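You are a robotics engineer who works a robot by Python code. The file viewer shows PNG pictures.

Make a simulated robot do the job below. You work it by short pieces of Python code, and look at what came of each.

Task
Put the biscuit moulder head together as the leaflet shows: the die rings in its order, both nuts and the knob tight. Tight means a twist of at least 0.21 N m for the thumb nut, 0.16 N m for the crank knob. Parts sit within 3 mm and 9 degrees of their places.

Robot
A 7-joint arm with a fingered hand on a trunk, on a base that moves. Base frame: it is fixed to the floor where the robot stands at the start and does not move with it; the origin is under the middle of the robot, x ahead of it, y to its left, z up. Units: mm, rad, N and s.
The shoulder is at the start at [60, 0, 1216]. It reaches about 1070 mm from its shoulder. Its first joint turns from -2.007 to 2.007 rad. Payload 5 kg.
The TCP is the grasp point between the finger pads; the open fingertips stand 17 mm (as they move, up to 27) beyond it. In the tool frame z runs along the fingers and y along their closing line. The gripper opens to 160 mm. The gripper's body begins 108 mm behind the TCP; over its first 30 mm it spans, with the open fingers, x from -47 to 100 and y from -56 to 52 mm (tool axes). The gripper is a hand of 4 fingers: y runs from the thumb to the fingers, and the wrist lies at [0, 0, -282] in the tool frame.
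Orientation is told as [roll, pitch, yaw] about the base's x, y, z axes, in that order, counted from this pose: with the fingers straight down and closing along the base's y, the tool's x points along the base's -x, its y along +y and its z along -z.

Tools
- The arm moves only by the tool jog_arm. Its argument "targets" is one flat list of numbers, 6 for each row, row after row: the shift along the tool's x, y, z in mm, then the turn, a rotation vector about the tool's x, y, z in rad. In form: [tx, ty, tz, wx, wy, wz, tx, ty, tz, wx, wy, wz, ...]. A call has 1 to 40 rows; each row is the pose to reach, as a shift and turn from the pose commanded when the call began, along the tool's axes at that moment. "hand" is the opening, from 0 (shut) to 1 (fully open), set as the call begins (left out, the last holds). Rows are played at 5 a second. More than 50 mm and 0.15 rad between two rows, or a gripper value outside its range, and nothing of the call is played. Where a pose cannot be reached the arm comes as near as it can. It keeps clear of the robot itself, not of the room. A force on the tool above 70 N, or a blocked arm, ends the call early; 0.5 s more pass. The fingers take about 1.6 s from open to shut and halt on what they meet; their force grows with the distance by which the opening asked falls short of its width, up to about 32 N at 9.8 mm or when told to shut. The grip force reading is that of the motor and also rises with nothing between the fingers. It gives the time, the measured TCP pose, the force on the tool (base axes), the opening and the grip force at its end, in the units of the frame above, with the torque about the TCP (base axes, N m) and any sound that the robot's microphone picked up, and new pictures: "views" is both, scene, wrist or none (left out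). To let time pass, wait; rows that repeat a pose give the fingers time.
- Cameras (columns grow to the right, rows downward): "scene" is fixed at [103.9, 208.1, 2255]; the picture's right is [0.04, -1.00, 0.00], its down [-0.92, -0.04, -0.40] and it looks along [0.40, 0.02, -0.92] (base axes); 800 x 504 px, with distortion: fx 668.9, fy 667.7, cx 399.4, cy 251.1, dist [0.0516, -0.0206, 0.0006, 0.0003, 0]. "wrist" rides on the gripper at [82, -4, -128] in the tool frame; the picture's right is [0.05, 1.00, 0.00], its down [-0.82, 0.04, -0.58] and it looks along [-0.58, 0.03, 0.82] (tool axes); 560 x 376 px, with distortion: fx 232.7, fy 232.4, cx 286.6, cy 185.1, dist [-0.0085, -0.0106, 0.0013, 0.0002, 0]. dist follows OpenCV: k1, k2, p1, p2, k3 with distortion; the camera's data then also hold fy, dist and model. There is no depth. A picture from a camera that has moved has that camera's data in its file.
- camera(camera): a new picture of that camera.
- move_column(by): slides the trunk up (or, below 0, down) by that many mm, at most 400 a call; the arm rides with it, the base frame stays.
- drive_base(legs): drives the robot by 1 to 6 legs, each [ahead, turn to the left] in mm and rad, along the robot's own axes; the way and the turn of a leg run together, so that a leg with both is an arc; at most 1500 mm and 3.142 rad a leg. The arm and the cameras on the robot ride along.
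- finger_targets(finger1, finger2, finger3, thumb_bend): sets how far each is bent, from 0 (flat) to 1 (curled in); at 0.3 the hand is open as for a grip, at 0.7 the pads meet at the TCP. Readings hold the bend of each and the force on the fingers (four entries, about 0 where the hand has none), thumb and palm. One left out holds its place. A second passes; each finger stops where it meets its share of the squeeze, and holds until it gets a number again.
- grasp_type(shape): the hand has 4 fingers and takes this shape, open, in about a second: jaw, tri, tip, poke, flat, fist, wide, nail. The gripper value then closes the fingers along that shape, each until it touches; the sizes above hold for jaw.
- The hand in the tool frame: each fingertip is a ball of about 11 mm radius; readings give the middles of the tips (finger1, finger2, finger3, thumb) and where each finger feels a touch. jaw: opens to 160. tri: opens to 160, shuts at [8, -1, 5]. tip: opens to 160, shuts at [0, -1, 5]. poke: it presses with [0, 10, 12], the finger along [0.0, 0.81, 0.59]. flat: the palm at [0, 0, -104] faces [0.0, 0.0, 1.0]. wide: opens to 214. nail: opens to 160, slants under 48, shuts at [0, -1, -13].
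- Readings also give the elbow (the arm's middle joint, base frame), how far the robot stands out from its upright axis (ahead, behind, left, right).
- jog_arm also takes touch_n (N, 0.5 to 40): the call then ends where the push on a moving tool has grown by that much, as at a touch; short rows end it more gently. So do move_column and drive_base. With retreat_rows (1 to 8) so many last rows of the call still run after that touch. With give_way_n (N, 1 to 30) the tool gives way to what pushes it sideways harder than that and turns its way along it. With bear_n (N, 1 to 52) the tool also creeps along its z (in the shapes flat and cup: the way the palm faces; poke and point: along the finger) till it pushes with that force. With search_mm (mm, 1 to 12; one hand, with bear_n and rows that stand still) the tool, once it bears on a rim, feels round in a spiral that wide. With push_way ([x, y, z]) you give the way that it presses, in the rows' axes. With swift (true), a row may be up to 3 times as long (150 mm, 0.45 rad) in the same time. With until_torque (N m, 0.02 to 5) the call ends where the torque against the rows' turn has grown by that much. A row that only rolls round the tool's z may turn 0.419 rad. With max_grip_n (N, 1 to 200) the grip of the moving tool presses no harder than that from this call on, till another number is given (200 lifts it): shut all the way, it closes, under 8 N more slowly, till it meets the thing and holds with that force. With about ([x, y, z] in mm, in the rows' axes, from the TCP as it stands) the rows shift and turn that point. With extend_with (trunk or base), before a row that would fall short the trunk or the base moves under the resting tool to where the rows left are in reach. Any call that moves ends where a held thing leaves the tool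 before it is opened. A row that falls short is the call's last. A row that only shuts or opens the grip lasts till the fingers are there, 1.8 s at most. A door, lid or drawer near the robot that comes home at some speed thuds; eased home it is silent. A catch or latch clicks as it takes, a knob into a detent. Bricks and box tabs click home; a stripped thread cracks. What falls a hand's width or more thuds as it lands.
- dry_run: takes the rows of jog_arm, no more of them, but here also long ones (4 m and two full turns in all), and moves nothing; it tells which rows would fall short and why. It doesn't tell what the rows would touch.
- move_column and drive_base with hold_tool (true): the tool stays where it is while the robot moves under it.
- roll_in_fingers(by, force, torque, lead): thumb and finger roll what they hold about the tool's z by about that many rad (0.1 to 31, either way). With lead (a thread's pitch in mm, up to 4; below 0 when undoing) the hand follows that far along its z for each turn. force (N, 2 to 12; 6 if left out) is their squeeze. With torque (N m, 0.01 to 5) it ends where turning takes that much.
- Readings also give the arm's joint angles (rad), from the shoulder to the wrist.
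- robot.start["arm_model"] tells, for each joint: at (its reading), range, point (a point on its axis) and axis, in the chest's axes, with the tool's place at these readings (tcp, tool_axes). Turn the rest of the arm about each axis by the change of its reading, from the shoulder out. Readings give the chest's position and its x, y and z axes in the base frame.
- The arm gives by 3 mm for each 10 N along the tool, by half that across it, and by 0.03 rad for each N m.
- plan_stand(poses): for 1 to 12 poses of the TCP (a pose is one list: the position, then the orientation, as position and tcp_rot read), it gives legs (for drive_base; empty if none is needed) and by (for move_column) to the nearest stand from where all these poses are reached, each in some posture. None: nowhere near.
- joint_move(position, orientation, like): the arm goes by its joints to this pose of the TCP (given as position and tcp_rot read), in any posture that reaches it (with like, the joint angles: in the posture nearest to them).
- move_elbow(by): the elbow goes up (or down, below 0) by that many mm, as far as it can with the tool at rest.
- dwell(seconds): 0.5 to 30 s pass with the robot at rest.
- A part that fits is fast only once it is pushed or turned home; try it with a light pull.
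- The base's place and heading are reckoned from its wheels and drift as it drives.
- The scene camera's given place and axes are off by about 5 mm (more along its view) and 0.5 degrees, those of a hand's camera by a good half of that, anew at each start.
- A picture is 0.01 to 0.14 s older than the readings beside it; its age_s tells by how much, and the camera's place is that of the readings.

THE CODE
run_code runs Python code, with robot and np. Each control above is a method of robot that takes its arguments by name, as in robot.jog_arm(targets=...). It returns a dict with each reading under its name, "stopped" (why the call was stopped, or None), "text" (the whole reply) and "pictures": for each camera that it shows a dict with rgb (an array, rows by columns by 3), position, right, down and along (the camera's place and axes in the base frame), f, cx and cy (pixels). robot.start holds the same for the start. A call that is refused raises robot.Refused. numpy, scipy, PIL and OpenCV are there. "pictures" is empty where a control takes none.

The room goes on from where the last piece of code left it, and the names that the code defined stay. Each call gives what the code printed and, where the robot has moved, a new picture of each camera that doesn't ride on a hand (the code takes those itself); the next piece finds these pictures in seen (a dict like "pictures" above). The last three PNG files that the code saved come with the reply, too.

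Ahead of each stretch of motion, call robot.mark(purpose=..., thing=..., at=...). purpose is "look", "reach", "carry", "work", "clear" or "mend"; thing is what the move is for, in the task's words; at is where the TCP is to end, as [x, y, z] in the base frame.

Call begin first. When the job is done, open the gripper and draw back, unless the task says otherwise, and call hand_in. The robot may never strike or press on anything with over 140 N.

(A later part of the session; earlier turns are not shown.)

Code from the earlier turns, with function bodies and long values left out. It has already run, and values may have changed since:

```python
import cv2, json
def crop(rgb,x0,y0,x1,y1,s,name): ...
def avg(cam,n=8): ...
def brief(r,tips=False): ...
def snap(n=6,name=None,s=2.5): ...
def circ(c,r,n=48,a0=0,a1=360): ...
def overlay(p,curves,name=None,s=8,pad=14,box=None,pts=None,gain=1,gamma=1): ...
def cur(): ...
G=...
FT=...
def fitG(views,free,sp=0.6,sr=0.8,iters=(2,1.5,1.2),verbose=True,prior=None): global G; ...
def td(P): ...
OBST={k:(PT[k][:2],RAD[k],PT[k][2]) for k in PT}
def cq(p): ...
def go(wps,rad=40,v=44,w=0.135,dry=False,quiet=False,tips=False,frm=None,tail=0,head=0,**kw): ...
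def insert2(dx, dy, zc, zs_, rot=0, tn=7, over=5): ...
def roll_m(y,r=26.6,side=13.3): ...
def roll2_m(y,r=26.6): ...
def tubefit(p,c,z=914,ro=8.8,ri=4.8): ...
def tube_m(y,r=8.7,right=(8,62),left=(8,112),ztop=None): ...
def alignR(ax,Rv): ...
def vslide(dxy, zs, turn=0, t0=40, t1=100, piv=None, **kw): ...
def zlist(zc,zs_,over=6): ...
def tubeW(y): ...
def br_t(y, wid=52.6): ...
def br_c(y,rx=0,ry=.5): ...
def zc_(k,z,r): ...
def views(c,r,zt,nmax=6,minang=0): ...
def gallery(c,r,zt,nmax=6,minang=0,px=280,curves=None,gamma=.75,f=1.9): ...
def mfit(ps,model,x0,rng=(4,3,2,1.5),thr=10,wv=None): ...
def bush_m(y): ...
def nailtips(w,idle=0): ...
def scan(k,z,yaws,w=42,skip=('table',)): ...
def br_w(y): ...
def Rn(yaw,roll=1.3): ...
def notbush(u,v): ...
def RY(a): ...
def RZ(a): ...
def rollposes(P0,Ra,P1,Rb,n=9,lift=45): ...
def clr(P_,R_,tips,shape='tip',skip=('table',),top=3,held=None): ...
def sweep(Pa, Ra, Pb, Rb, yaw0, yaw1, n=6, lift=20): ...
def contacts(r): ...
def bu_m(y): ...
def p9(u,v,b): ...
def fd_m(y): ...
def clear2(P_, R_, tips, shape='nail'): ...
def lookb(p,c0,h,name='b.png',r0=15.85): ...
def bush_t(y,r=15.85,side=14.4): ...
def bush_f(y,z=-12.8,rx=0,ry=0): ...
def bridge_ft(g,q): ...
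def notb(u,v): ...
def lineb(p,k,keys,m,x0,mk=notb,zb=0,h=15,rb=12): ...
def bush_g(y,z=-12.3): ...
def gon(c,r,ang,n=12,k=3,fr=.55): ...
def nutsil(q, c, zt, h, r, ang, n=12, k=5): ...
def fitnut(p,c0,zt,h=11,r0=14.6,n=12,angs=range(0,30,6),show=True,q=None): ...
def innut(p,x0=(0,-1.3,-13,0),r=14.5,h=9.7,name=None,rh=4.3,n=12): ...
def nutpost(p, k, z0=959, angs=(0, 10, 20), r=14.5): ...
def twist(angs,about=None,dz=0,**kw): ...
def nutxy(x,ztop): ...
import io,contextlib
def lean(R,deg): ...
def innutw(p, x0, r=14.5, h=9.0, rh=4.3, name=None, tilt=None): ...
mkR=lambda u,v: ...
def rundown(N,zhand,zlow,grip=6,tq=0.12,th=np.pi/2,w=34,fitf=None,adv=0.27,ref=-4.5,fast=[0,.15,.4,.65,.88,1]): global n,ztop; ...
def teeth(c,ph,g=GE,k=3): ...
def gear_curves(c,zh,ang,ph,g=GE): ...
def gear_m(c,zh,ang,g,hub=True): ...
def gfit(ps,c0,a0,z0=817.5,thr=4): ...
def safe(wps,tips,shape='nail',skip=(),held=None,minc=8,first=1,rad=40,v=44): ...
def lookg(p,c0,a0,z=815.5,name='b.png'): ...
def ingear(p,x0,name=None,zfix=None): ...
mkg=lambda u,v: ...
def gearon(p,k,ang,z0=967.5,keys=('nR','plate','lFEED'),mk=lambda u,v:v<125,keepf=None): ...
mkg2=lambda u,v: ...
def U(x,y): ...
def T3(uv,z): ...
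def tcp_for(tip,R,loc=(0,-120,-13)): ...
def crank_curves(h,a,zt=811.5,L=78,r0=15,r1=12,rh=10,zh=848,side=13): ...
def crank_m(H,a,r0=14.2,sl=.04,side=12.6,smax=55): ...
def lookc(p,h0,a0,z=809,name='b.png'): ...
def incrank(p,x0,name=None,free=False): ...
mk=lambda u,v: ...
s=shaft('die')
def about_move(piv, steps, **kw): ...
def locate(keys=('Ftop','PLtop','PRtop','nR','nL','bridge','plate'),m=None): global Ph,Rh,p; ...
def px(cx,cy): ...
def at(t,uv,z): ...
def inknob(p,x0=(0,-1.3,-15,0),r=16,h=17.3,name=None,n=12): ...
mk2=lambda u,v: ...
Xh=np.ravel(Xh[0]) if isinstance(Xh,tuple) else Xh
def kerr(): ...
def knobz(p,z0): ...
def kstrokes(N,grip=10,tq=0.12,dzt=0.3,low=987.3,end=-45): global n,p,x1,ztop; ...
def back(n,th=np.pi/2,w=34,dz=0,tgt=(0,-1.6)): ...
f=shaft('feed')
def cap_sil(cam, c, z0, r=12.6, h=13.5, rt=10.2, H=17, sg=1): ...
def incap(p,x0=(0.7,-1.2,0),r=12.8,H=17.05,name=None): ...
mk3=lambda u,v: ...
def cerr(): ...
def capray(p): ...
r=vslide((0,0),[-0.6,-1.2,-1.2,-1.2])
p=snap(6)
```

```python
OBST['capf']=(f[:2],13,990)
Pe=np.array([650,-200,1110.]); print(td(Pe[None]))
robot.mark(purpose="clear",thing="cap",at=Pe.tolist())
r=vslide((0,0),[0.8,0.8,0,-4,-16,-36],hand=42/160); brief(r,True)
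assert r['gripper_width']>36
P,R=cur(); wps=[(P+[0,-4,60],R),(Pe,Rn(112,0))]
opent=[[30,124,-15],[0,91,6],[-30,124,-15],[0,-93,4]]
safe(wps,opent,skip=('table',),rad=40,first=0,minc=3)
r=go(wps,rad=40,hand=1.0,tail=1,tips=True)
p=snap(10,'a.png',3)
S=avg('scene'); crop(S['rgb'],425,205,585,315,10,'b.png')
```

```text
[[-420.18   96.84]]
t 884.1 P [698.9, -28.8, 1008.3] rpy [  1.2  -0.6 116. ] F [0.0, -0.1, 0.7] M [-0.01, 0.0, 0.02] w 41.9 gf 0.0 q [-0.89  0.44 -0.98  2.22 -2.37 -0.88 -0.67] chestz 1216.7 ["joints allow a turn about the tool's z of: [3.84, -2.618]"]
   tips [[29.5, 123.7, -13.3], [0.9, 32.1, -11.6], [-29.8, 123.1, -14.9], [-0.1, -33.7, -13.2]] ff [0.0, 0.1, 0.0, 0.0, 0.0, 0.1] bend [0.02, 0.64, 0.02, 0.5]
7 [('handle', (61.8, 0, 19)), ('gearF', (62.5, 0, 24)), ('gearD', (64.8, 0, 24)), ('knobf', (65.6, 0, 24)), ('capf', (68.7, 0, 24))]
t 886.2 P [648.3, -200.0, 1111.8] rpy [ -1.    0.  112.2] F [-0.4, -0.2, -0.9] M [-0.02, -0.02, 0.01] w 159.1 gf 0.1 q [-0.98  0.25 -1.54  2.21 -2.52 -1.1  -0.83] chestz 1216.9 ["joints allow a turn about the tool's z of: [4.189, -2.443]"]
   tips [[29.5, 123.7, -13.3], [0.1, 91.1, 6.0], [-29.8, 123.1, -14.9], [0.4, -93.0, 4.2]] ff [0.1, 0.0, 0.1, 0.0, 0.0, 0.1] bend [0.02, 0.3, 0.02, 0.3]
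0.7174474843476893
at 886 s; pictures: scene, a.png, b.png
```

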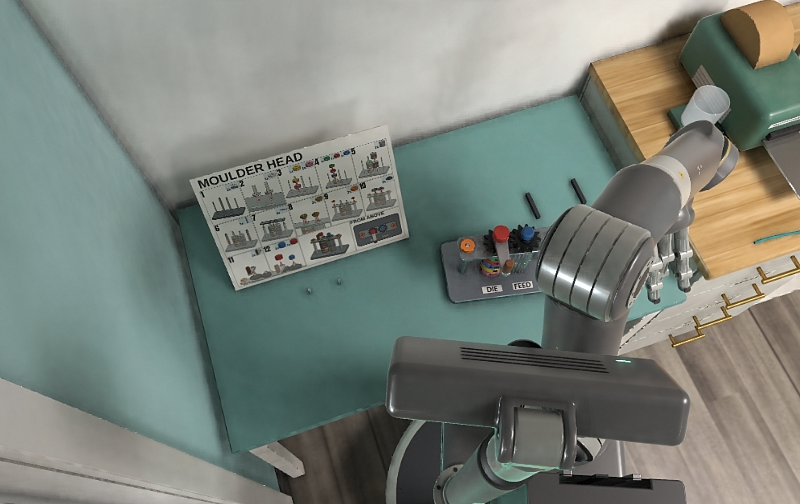

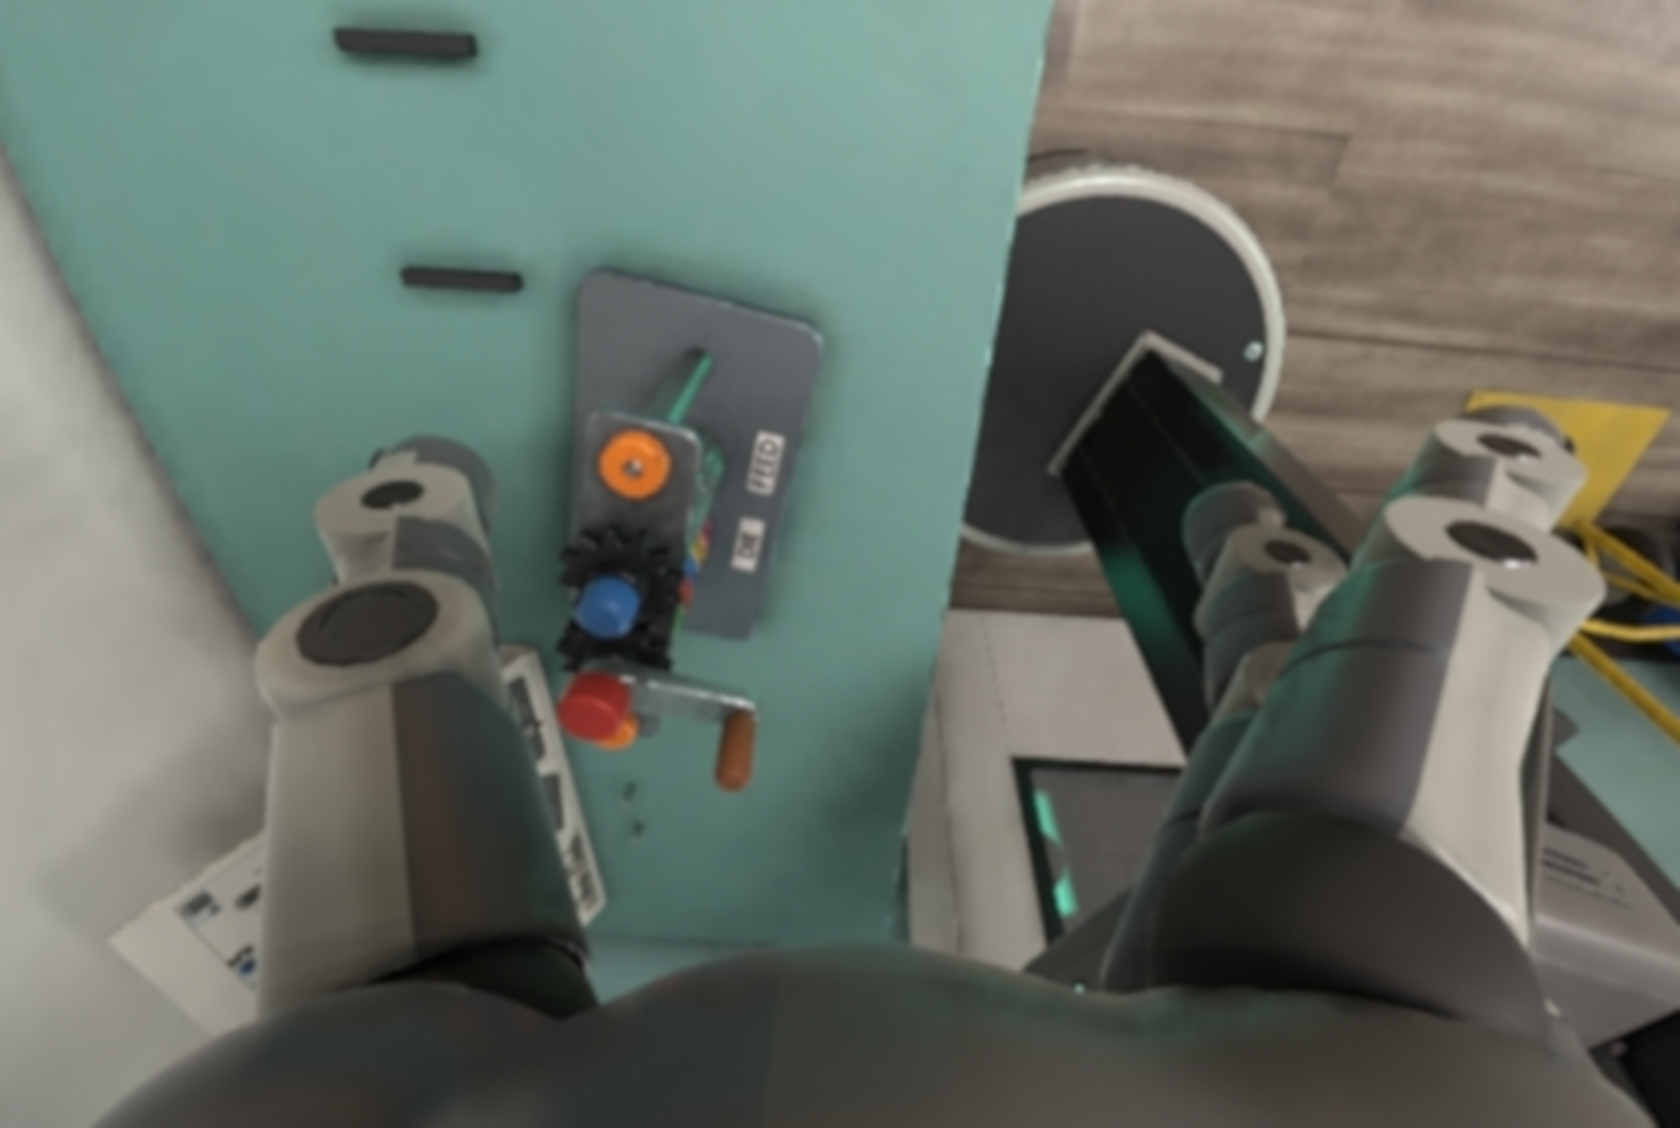

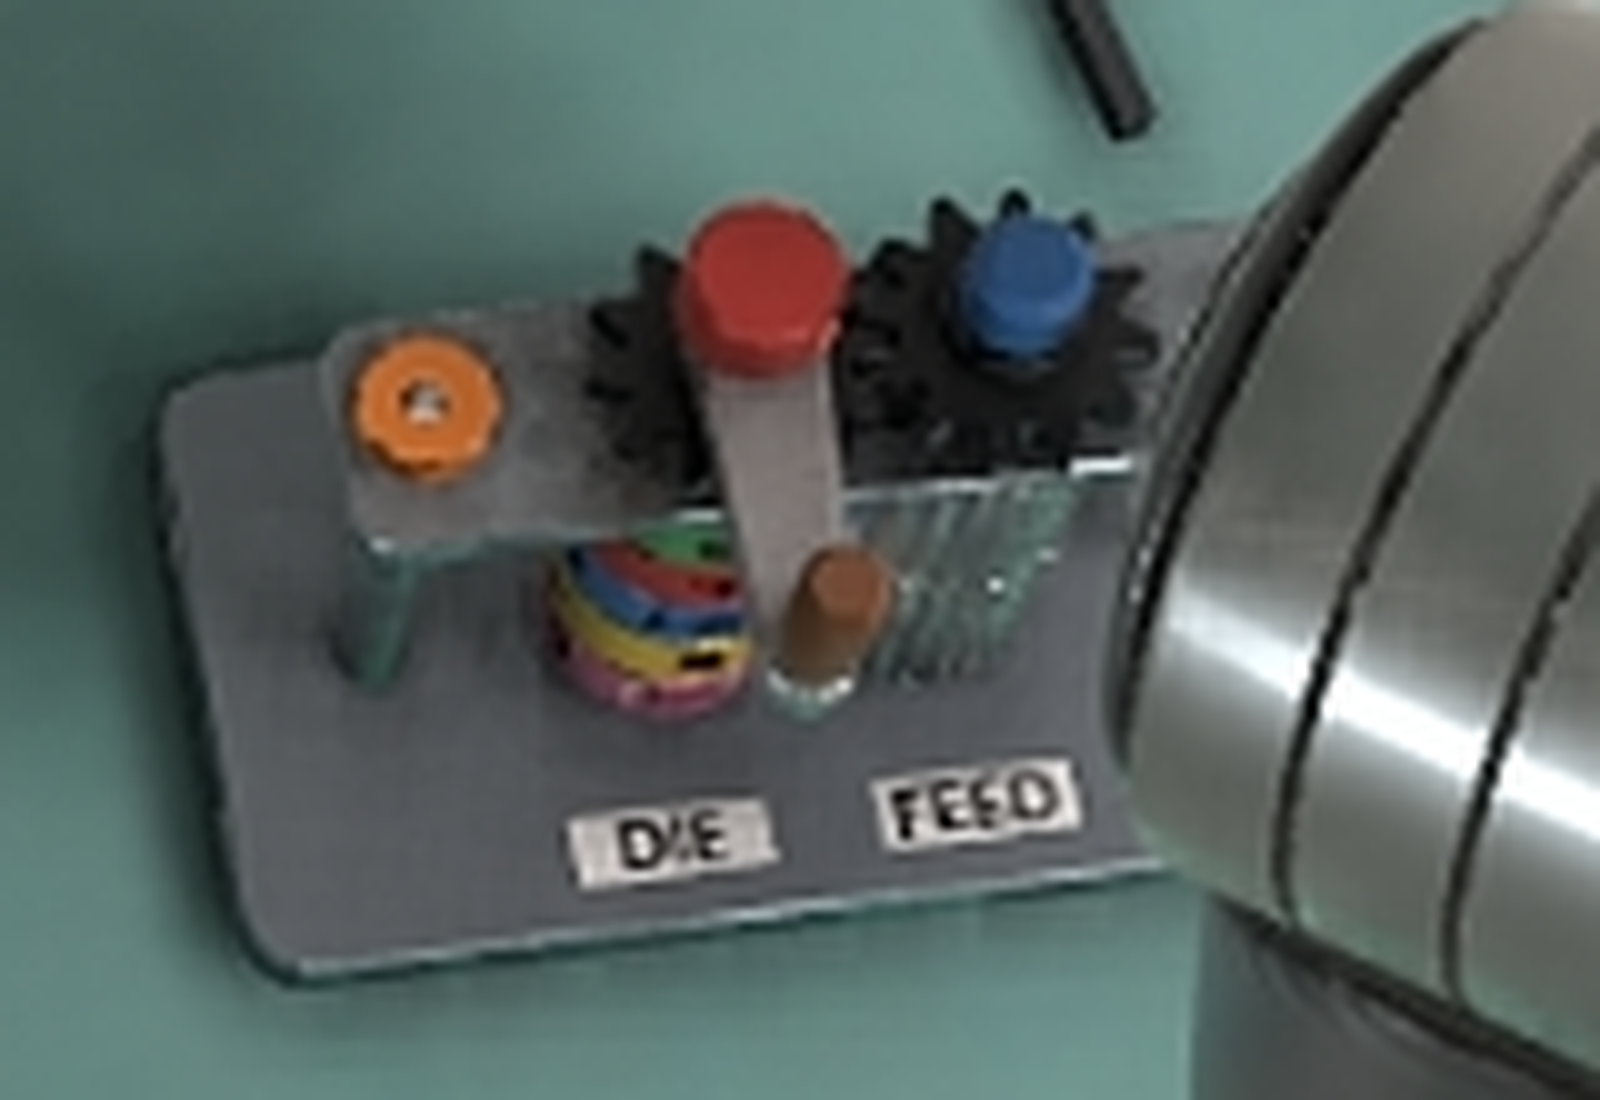

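```python
with contextlib.redirect_stdout(io.StringIO()): fitG([(p,['PRtop','nR','lFEED','lDIE','plate'],lambda u,v:v<205)],[],sp=1.5,sr=1.5,iters=(3,2,1.5,1.2))
q=cq(p)
overlay(q,[circ([*Xh[:2],Xh[2]],7.6,16)[0],circ([*s[:2],1000],16,24)[0],circ([*f[:2],987],9.3,16)[0],FT['nR'](G,q)[0]],'a.png',10,box=[170,125,290,275],gamma=.7)
A=robot.start['pictures']['scene']['rgb'].astype(float); B=S['rgb'].astype(float)
ga=cv2.cvtColor(np.uint8(A),cv2.COLOR_RGB2GRAY); gb=cv2.cvtColor(np.uint8(B),cv2.COLOR_RGB2GRAY)
cv2.imwrite('b.png',cv2.resize(np.dstack([gb,gb,ga]),None,fx=2,fy=2,interpolation=cv2.INTER_CUBIC))
```

```text
at 886 s; pictures: a.png, b.png
```

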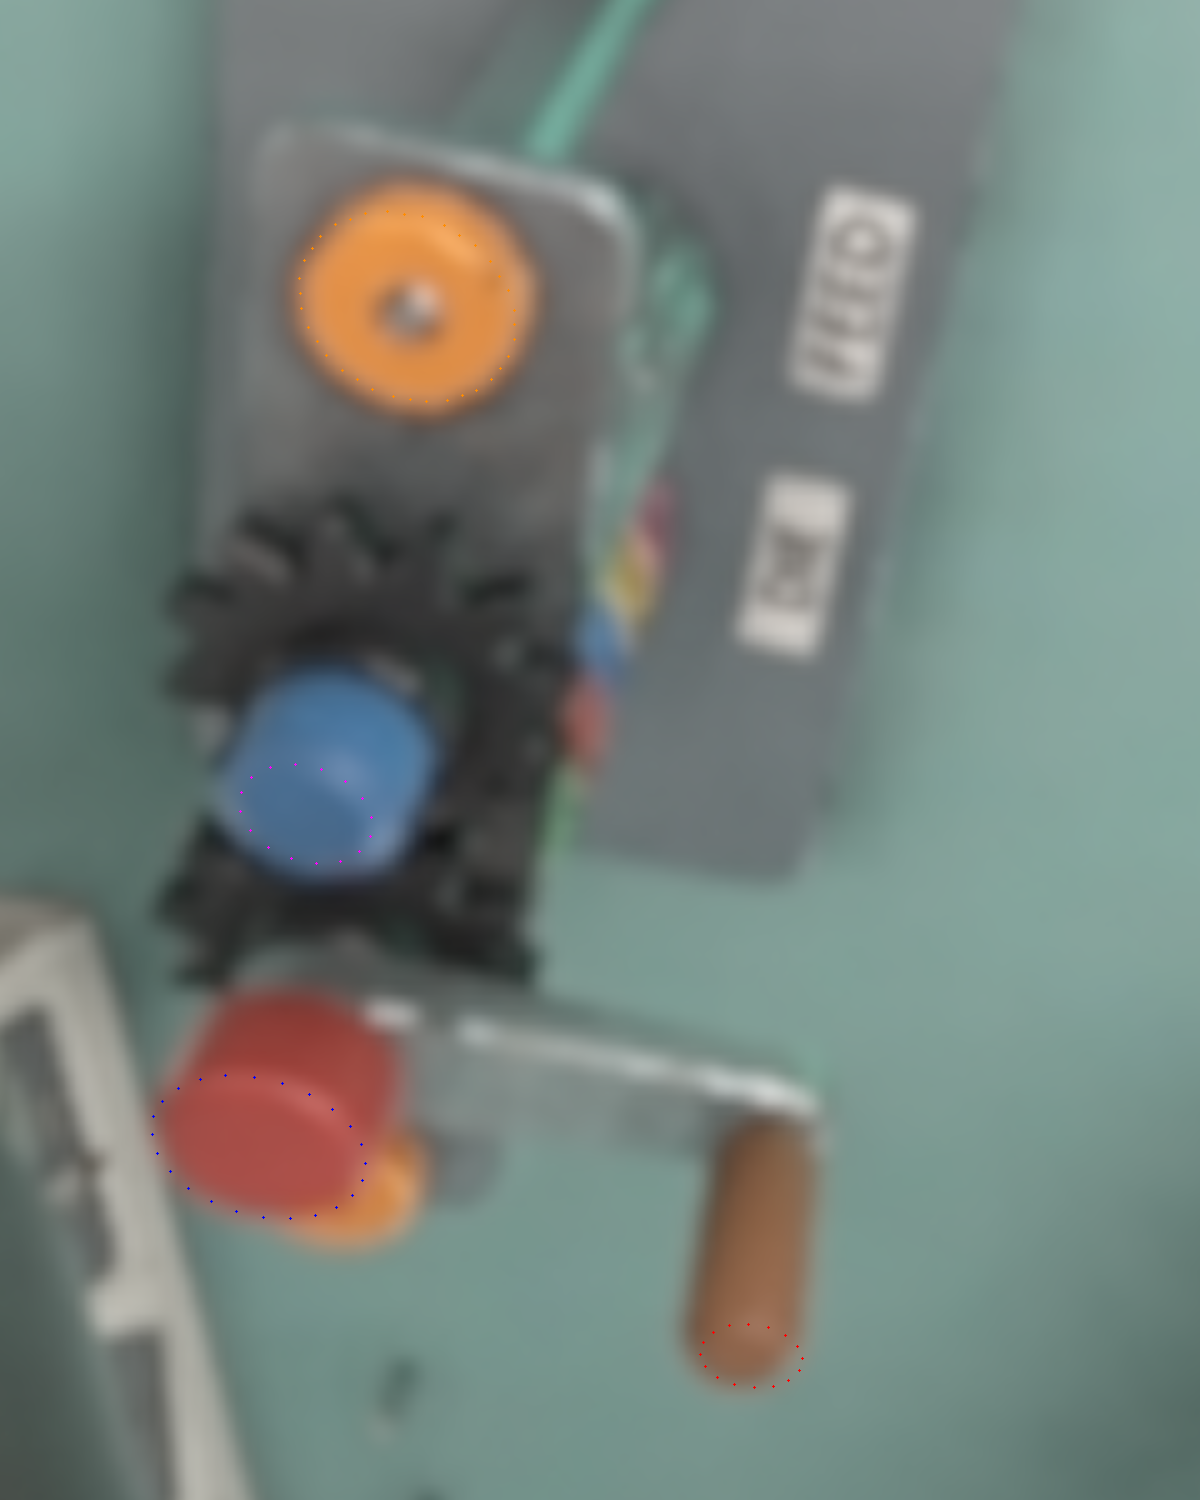

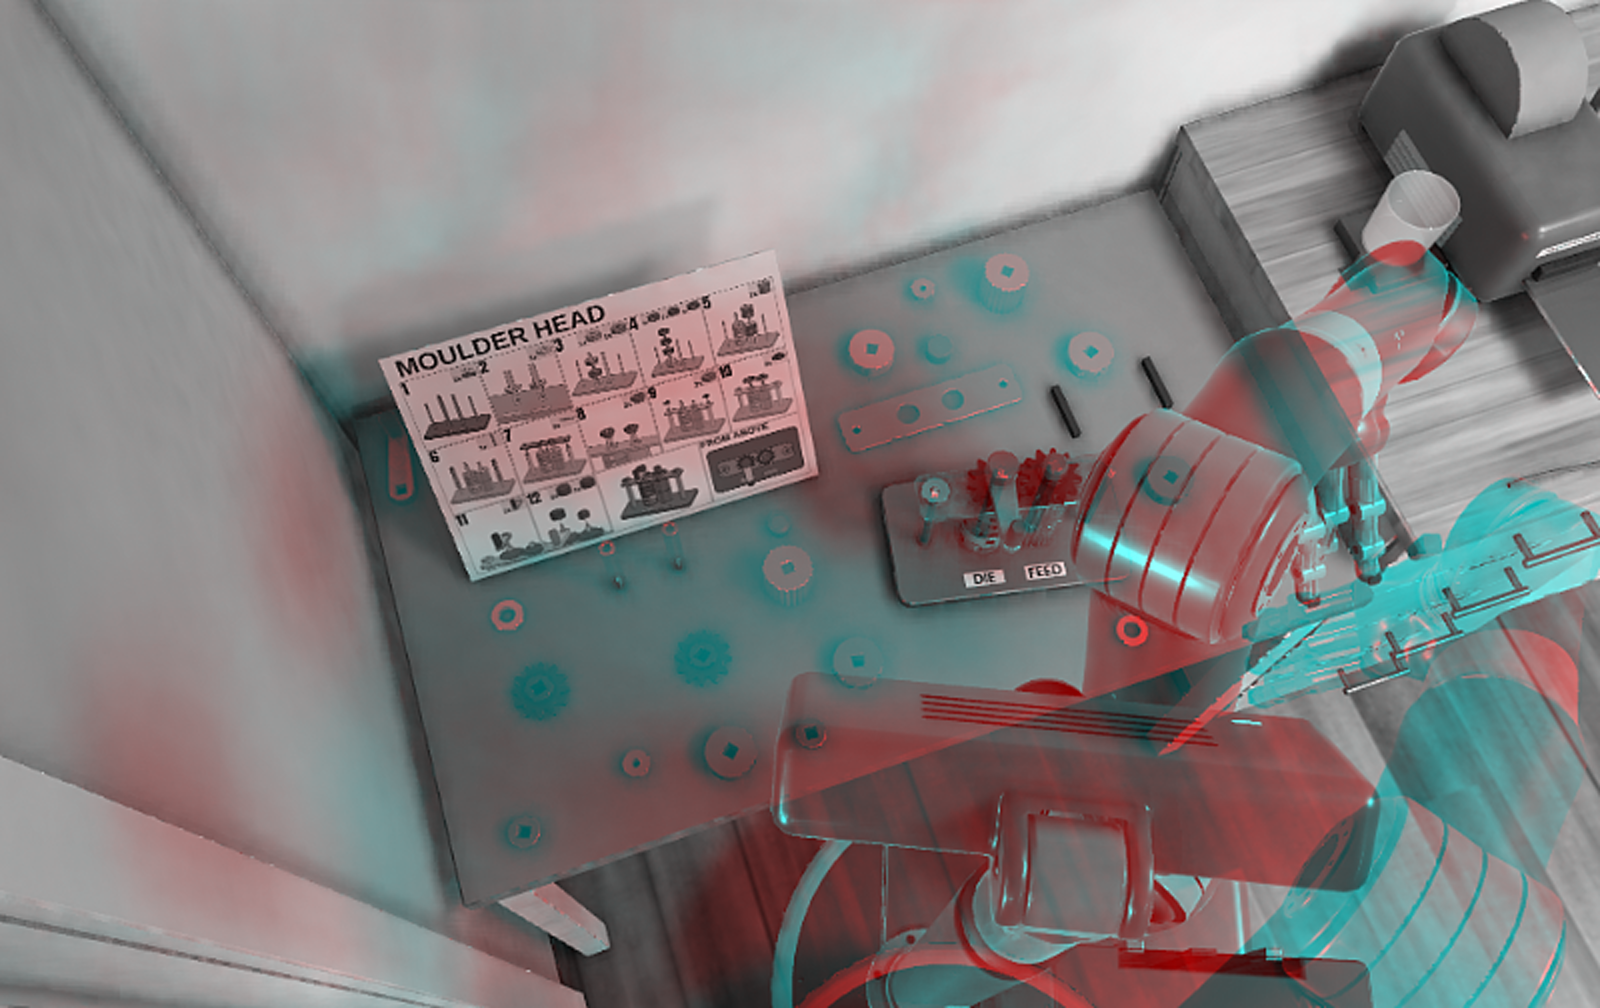

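Request:
hand_in()

```text
Handed in.
```

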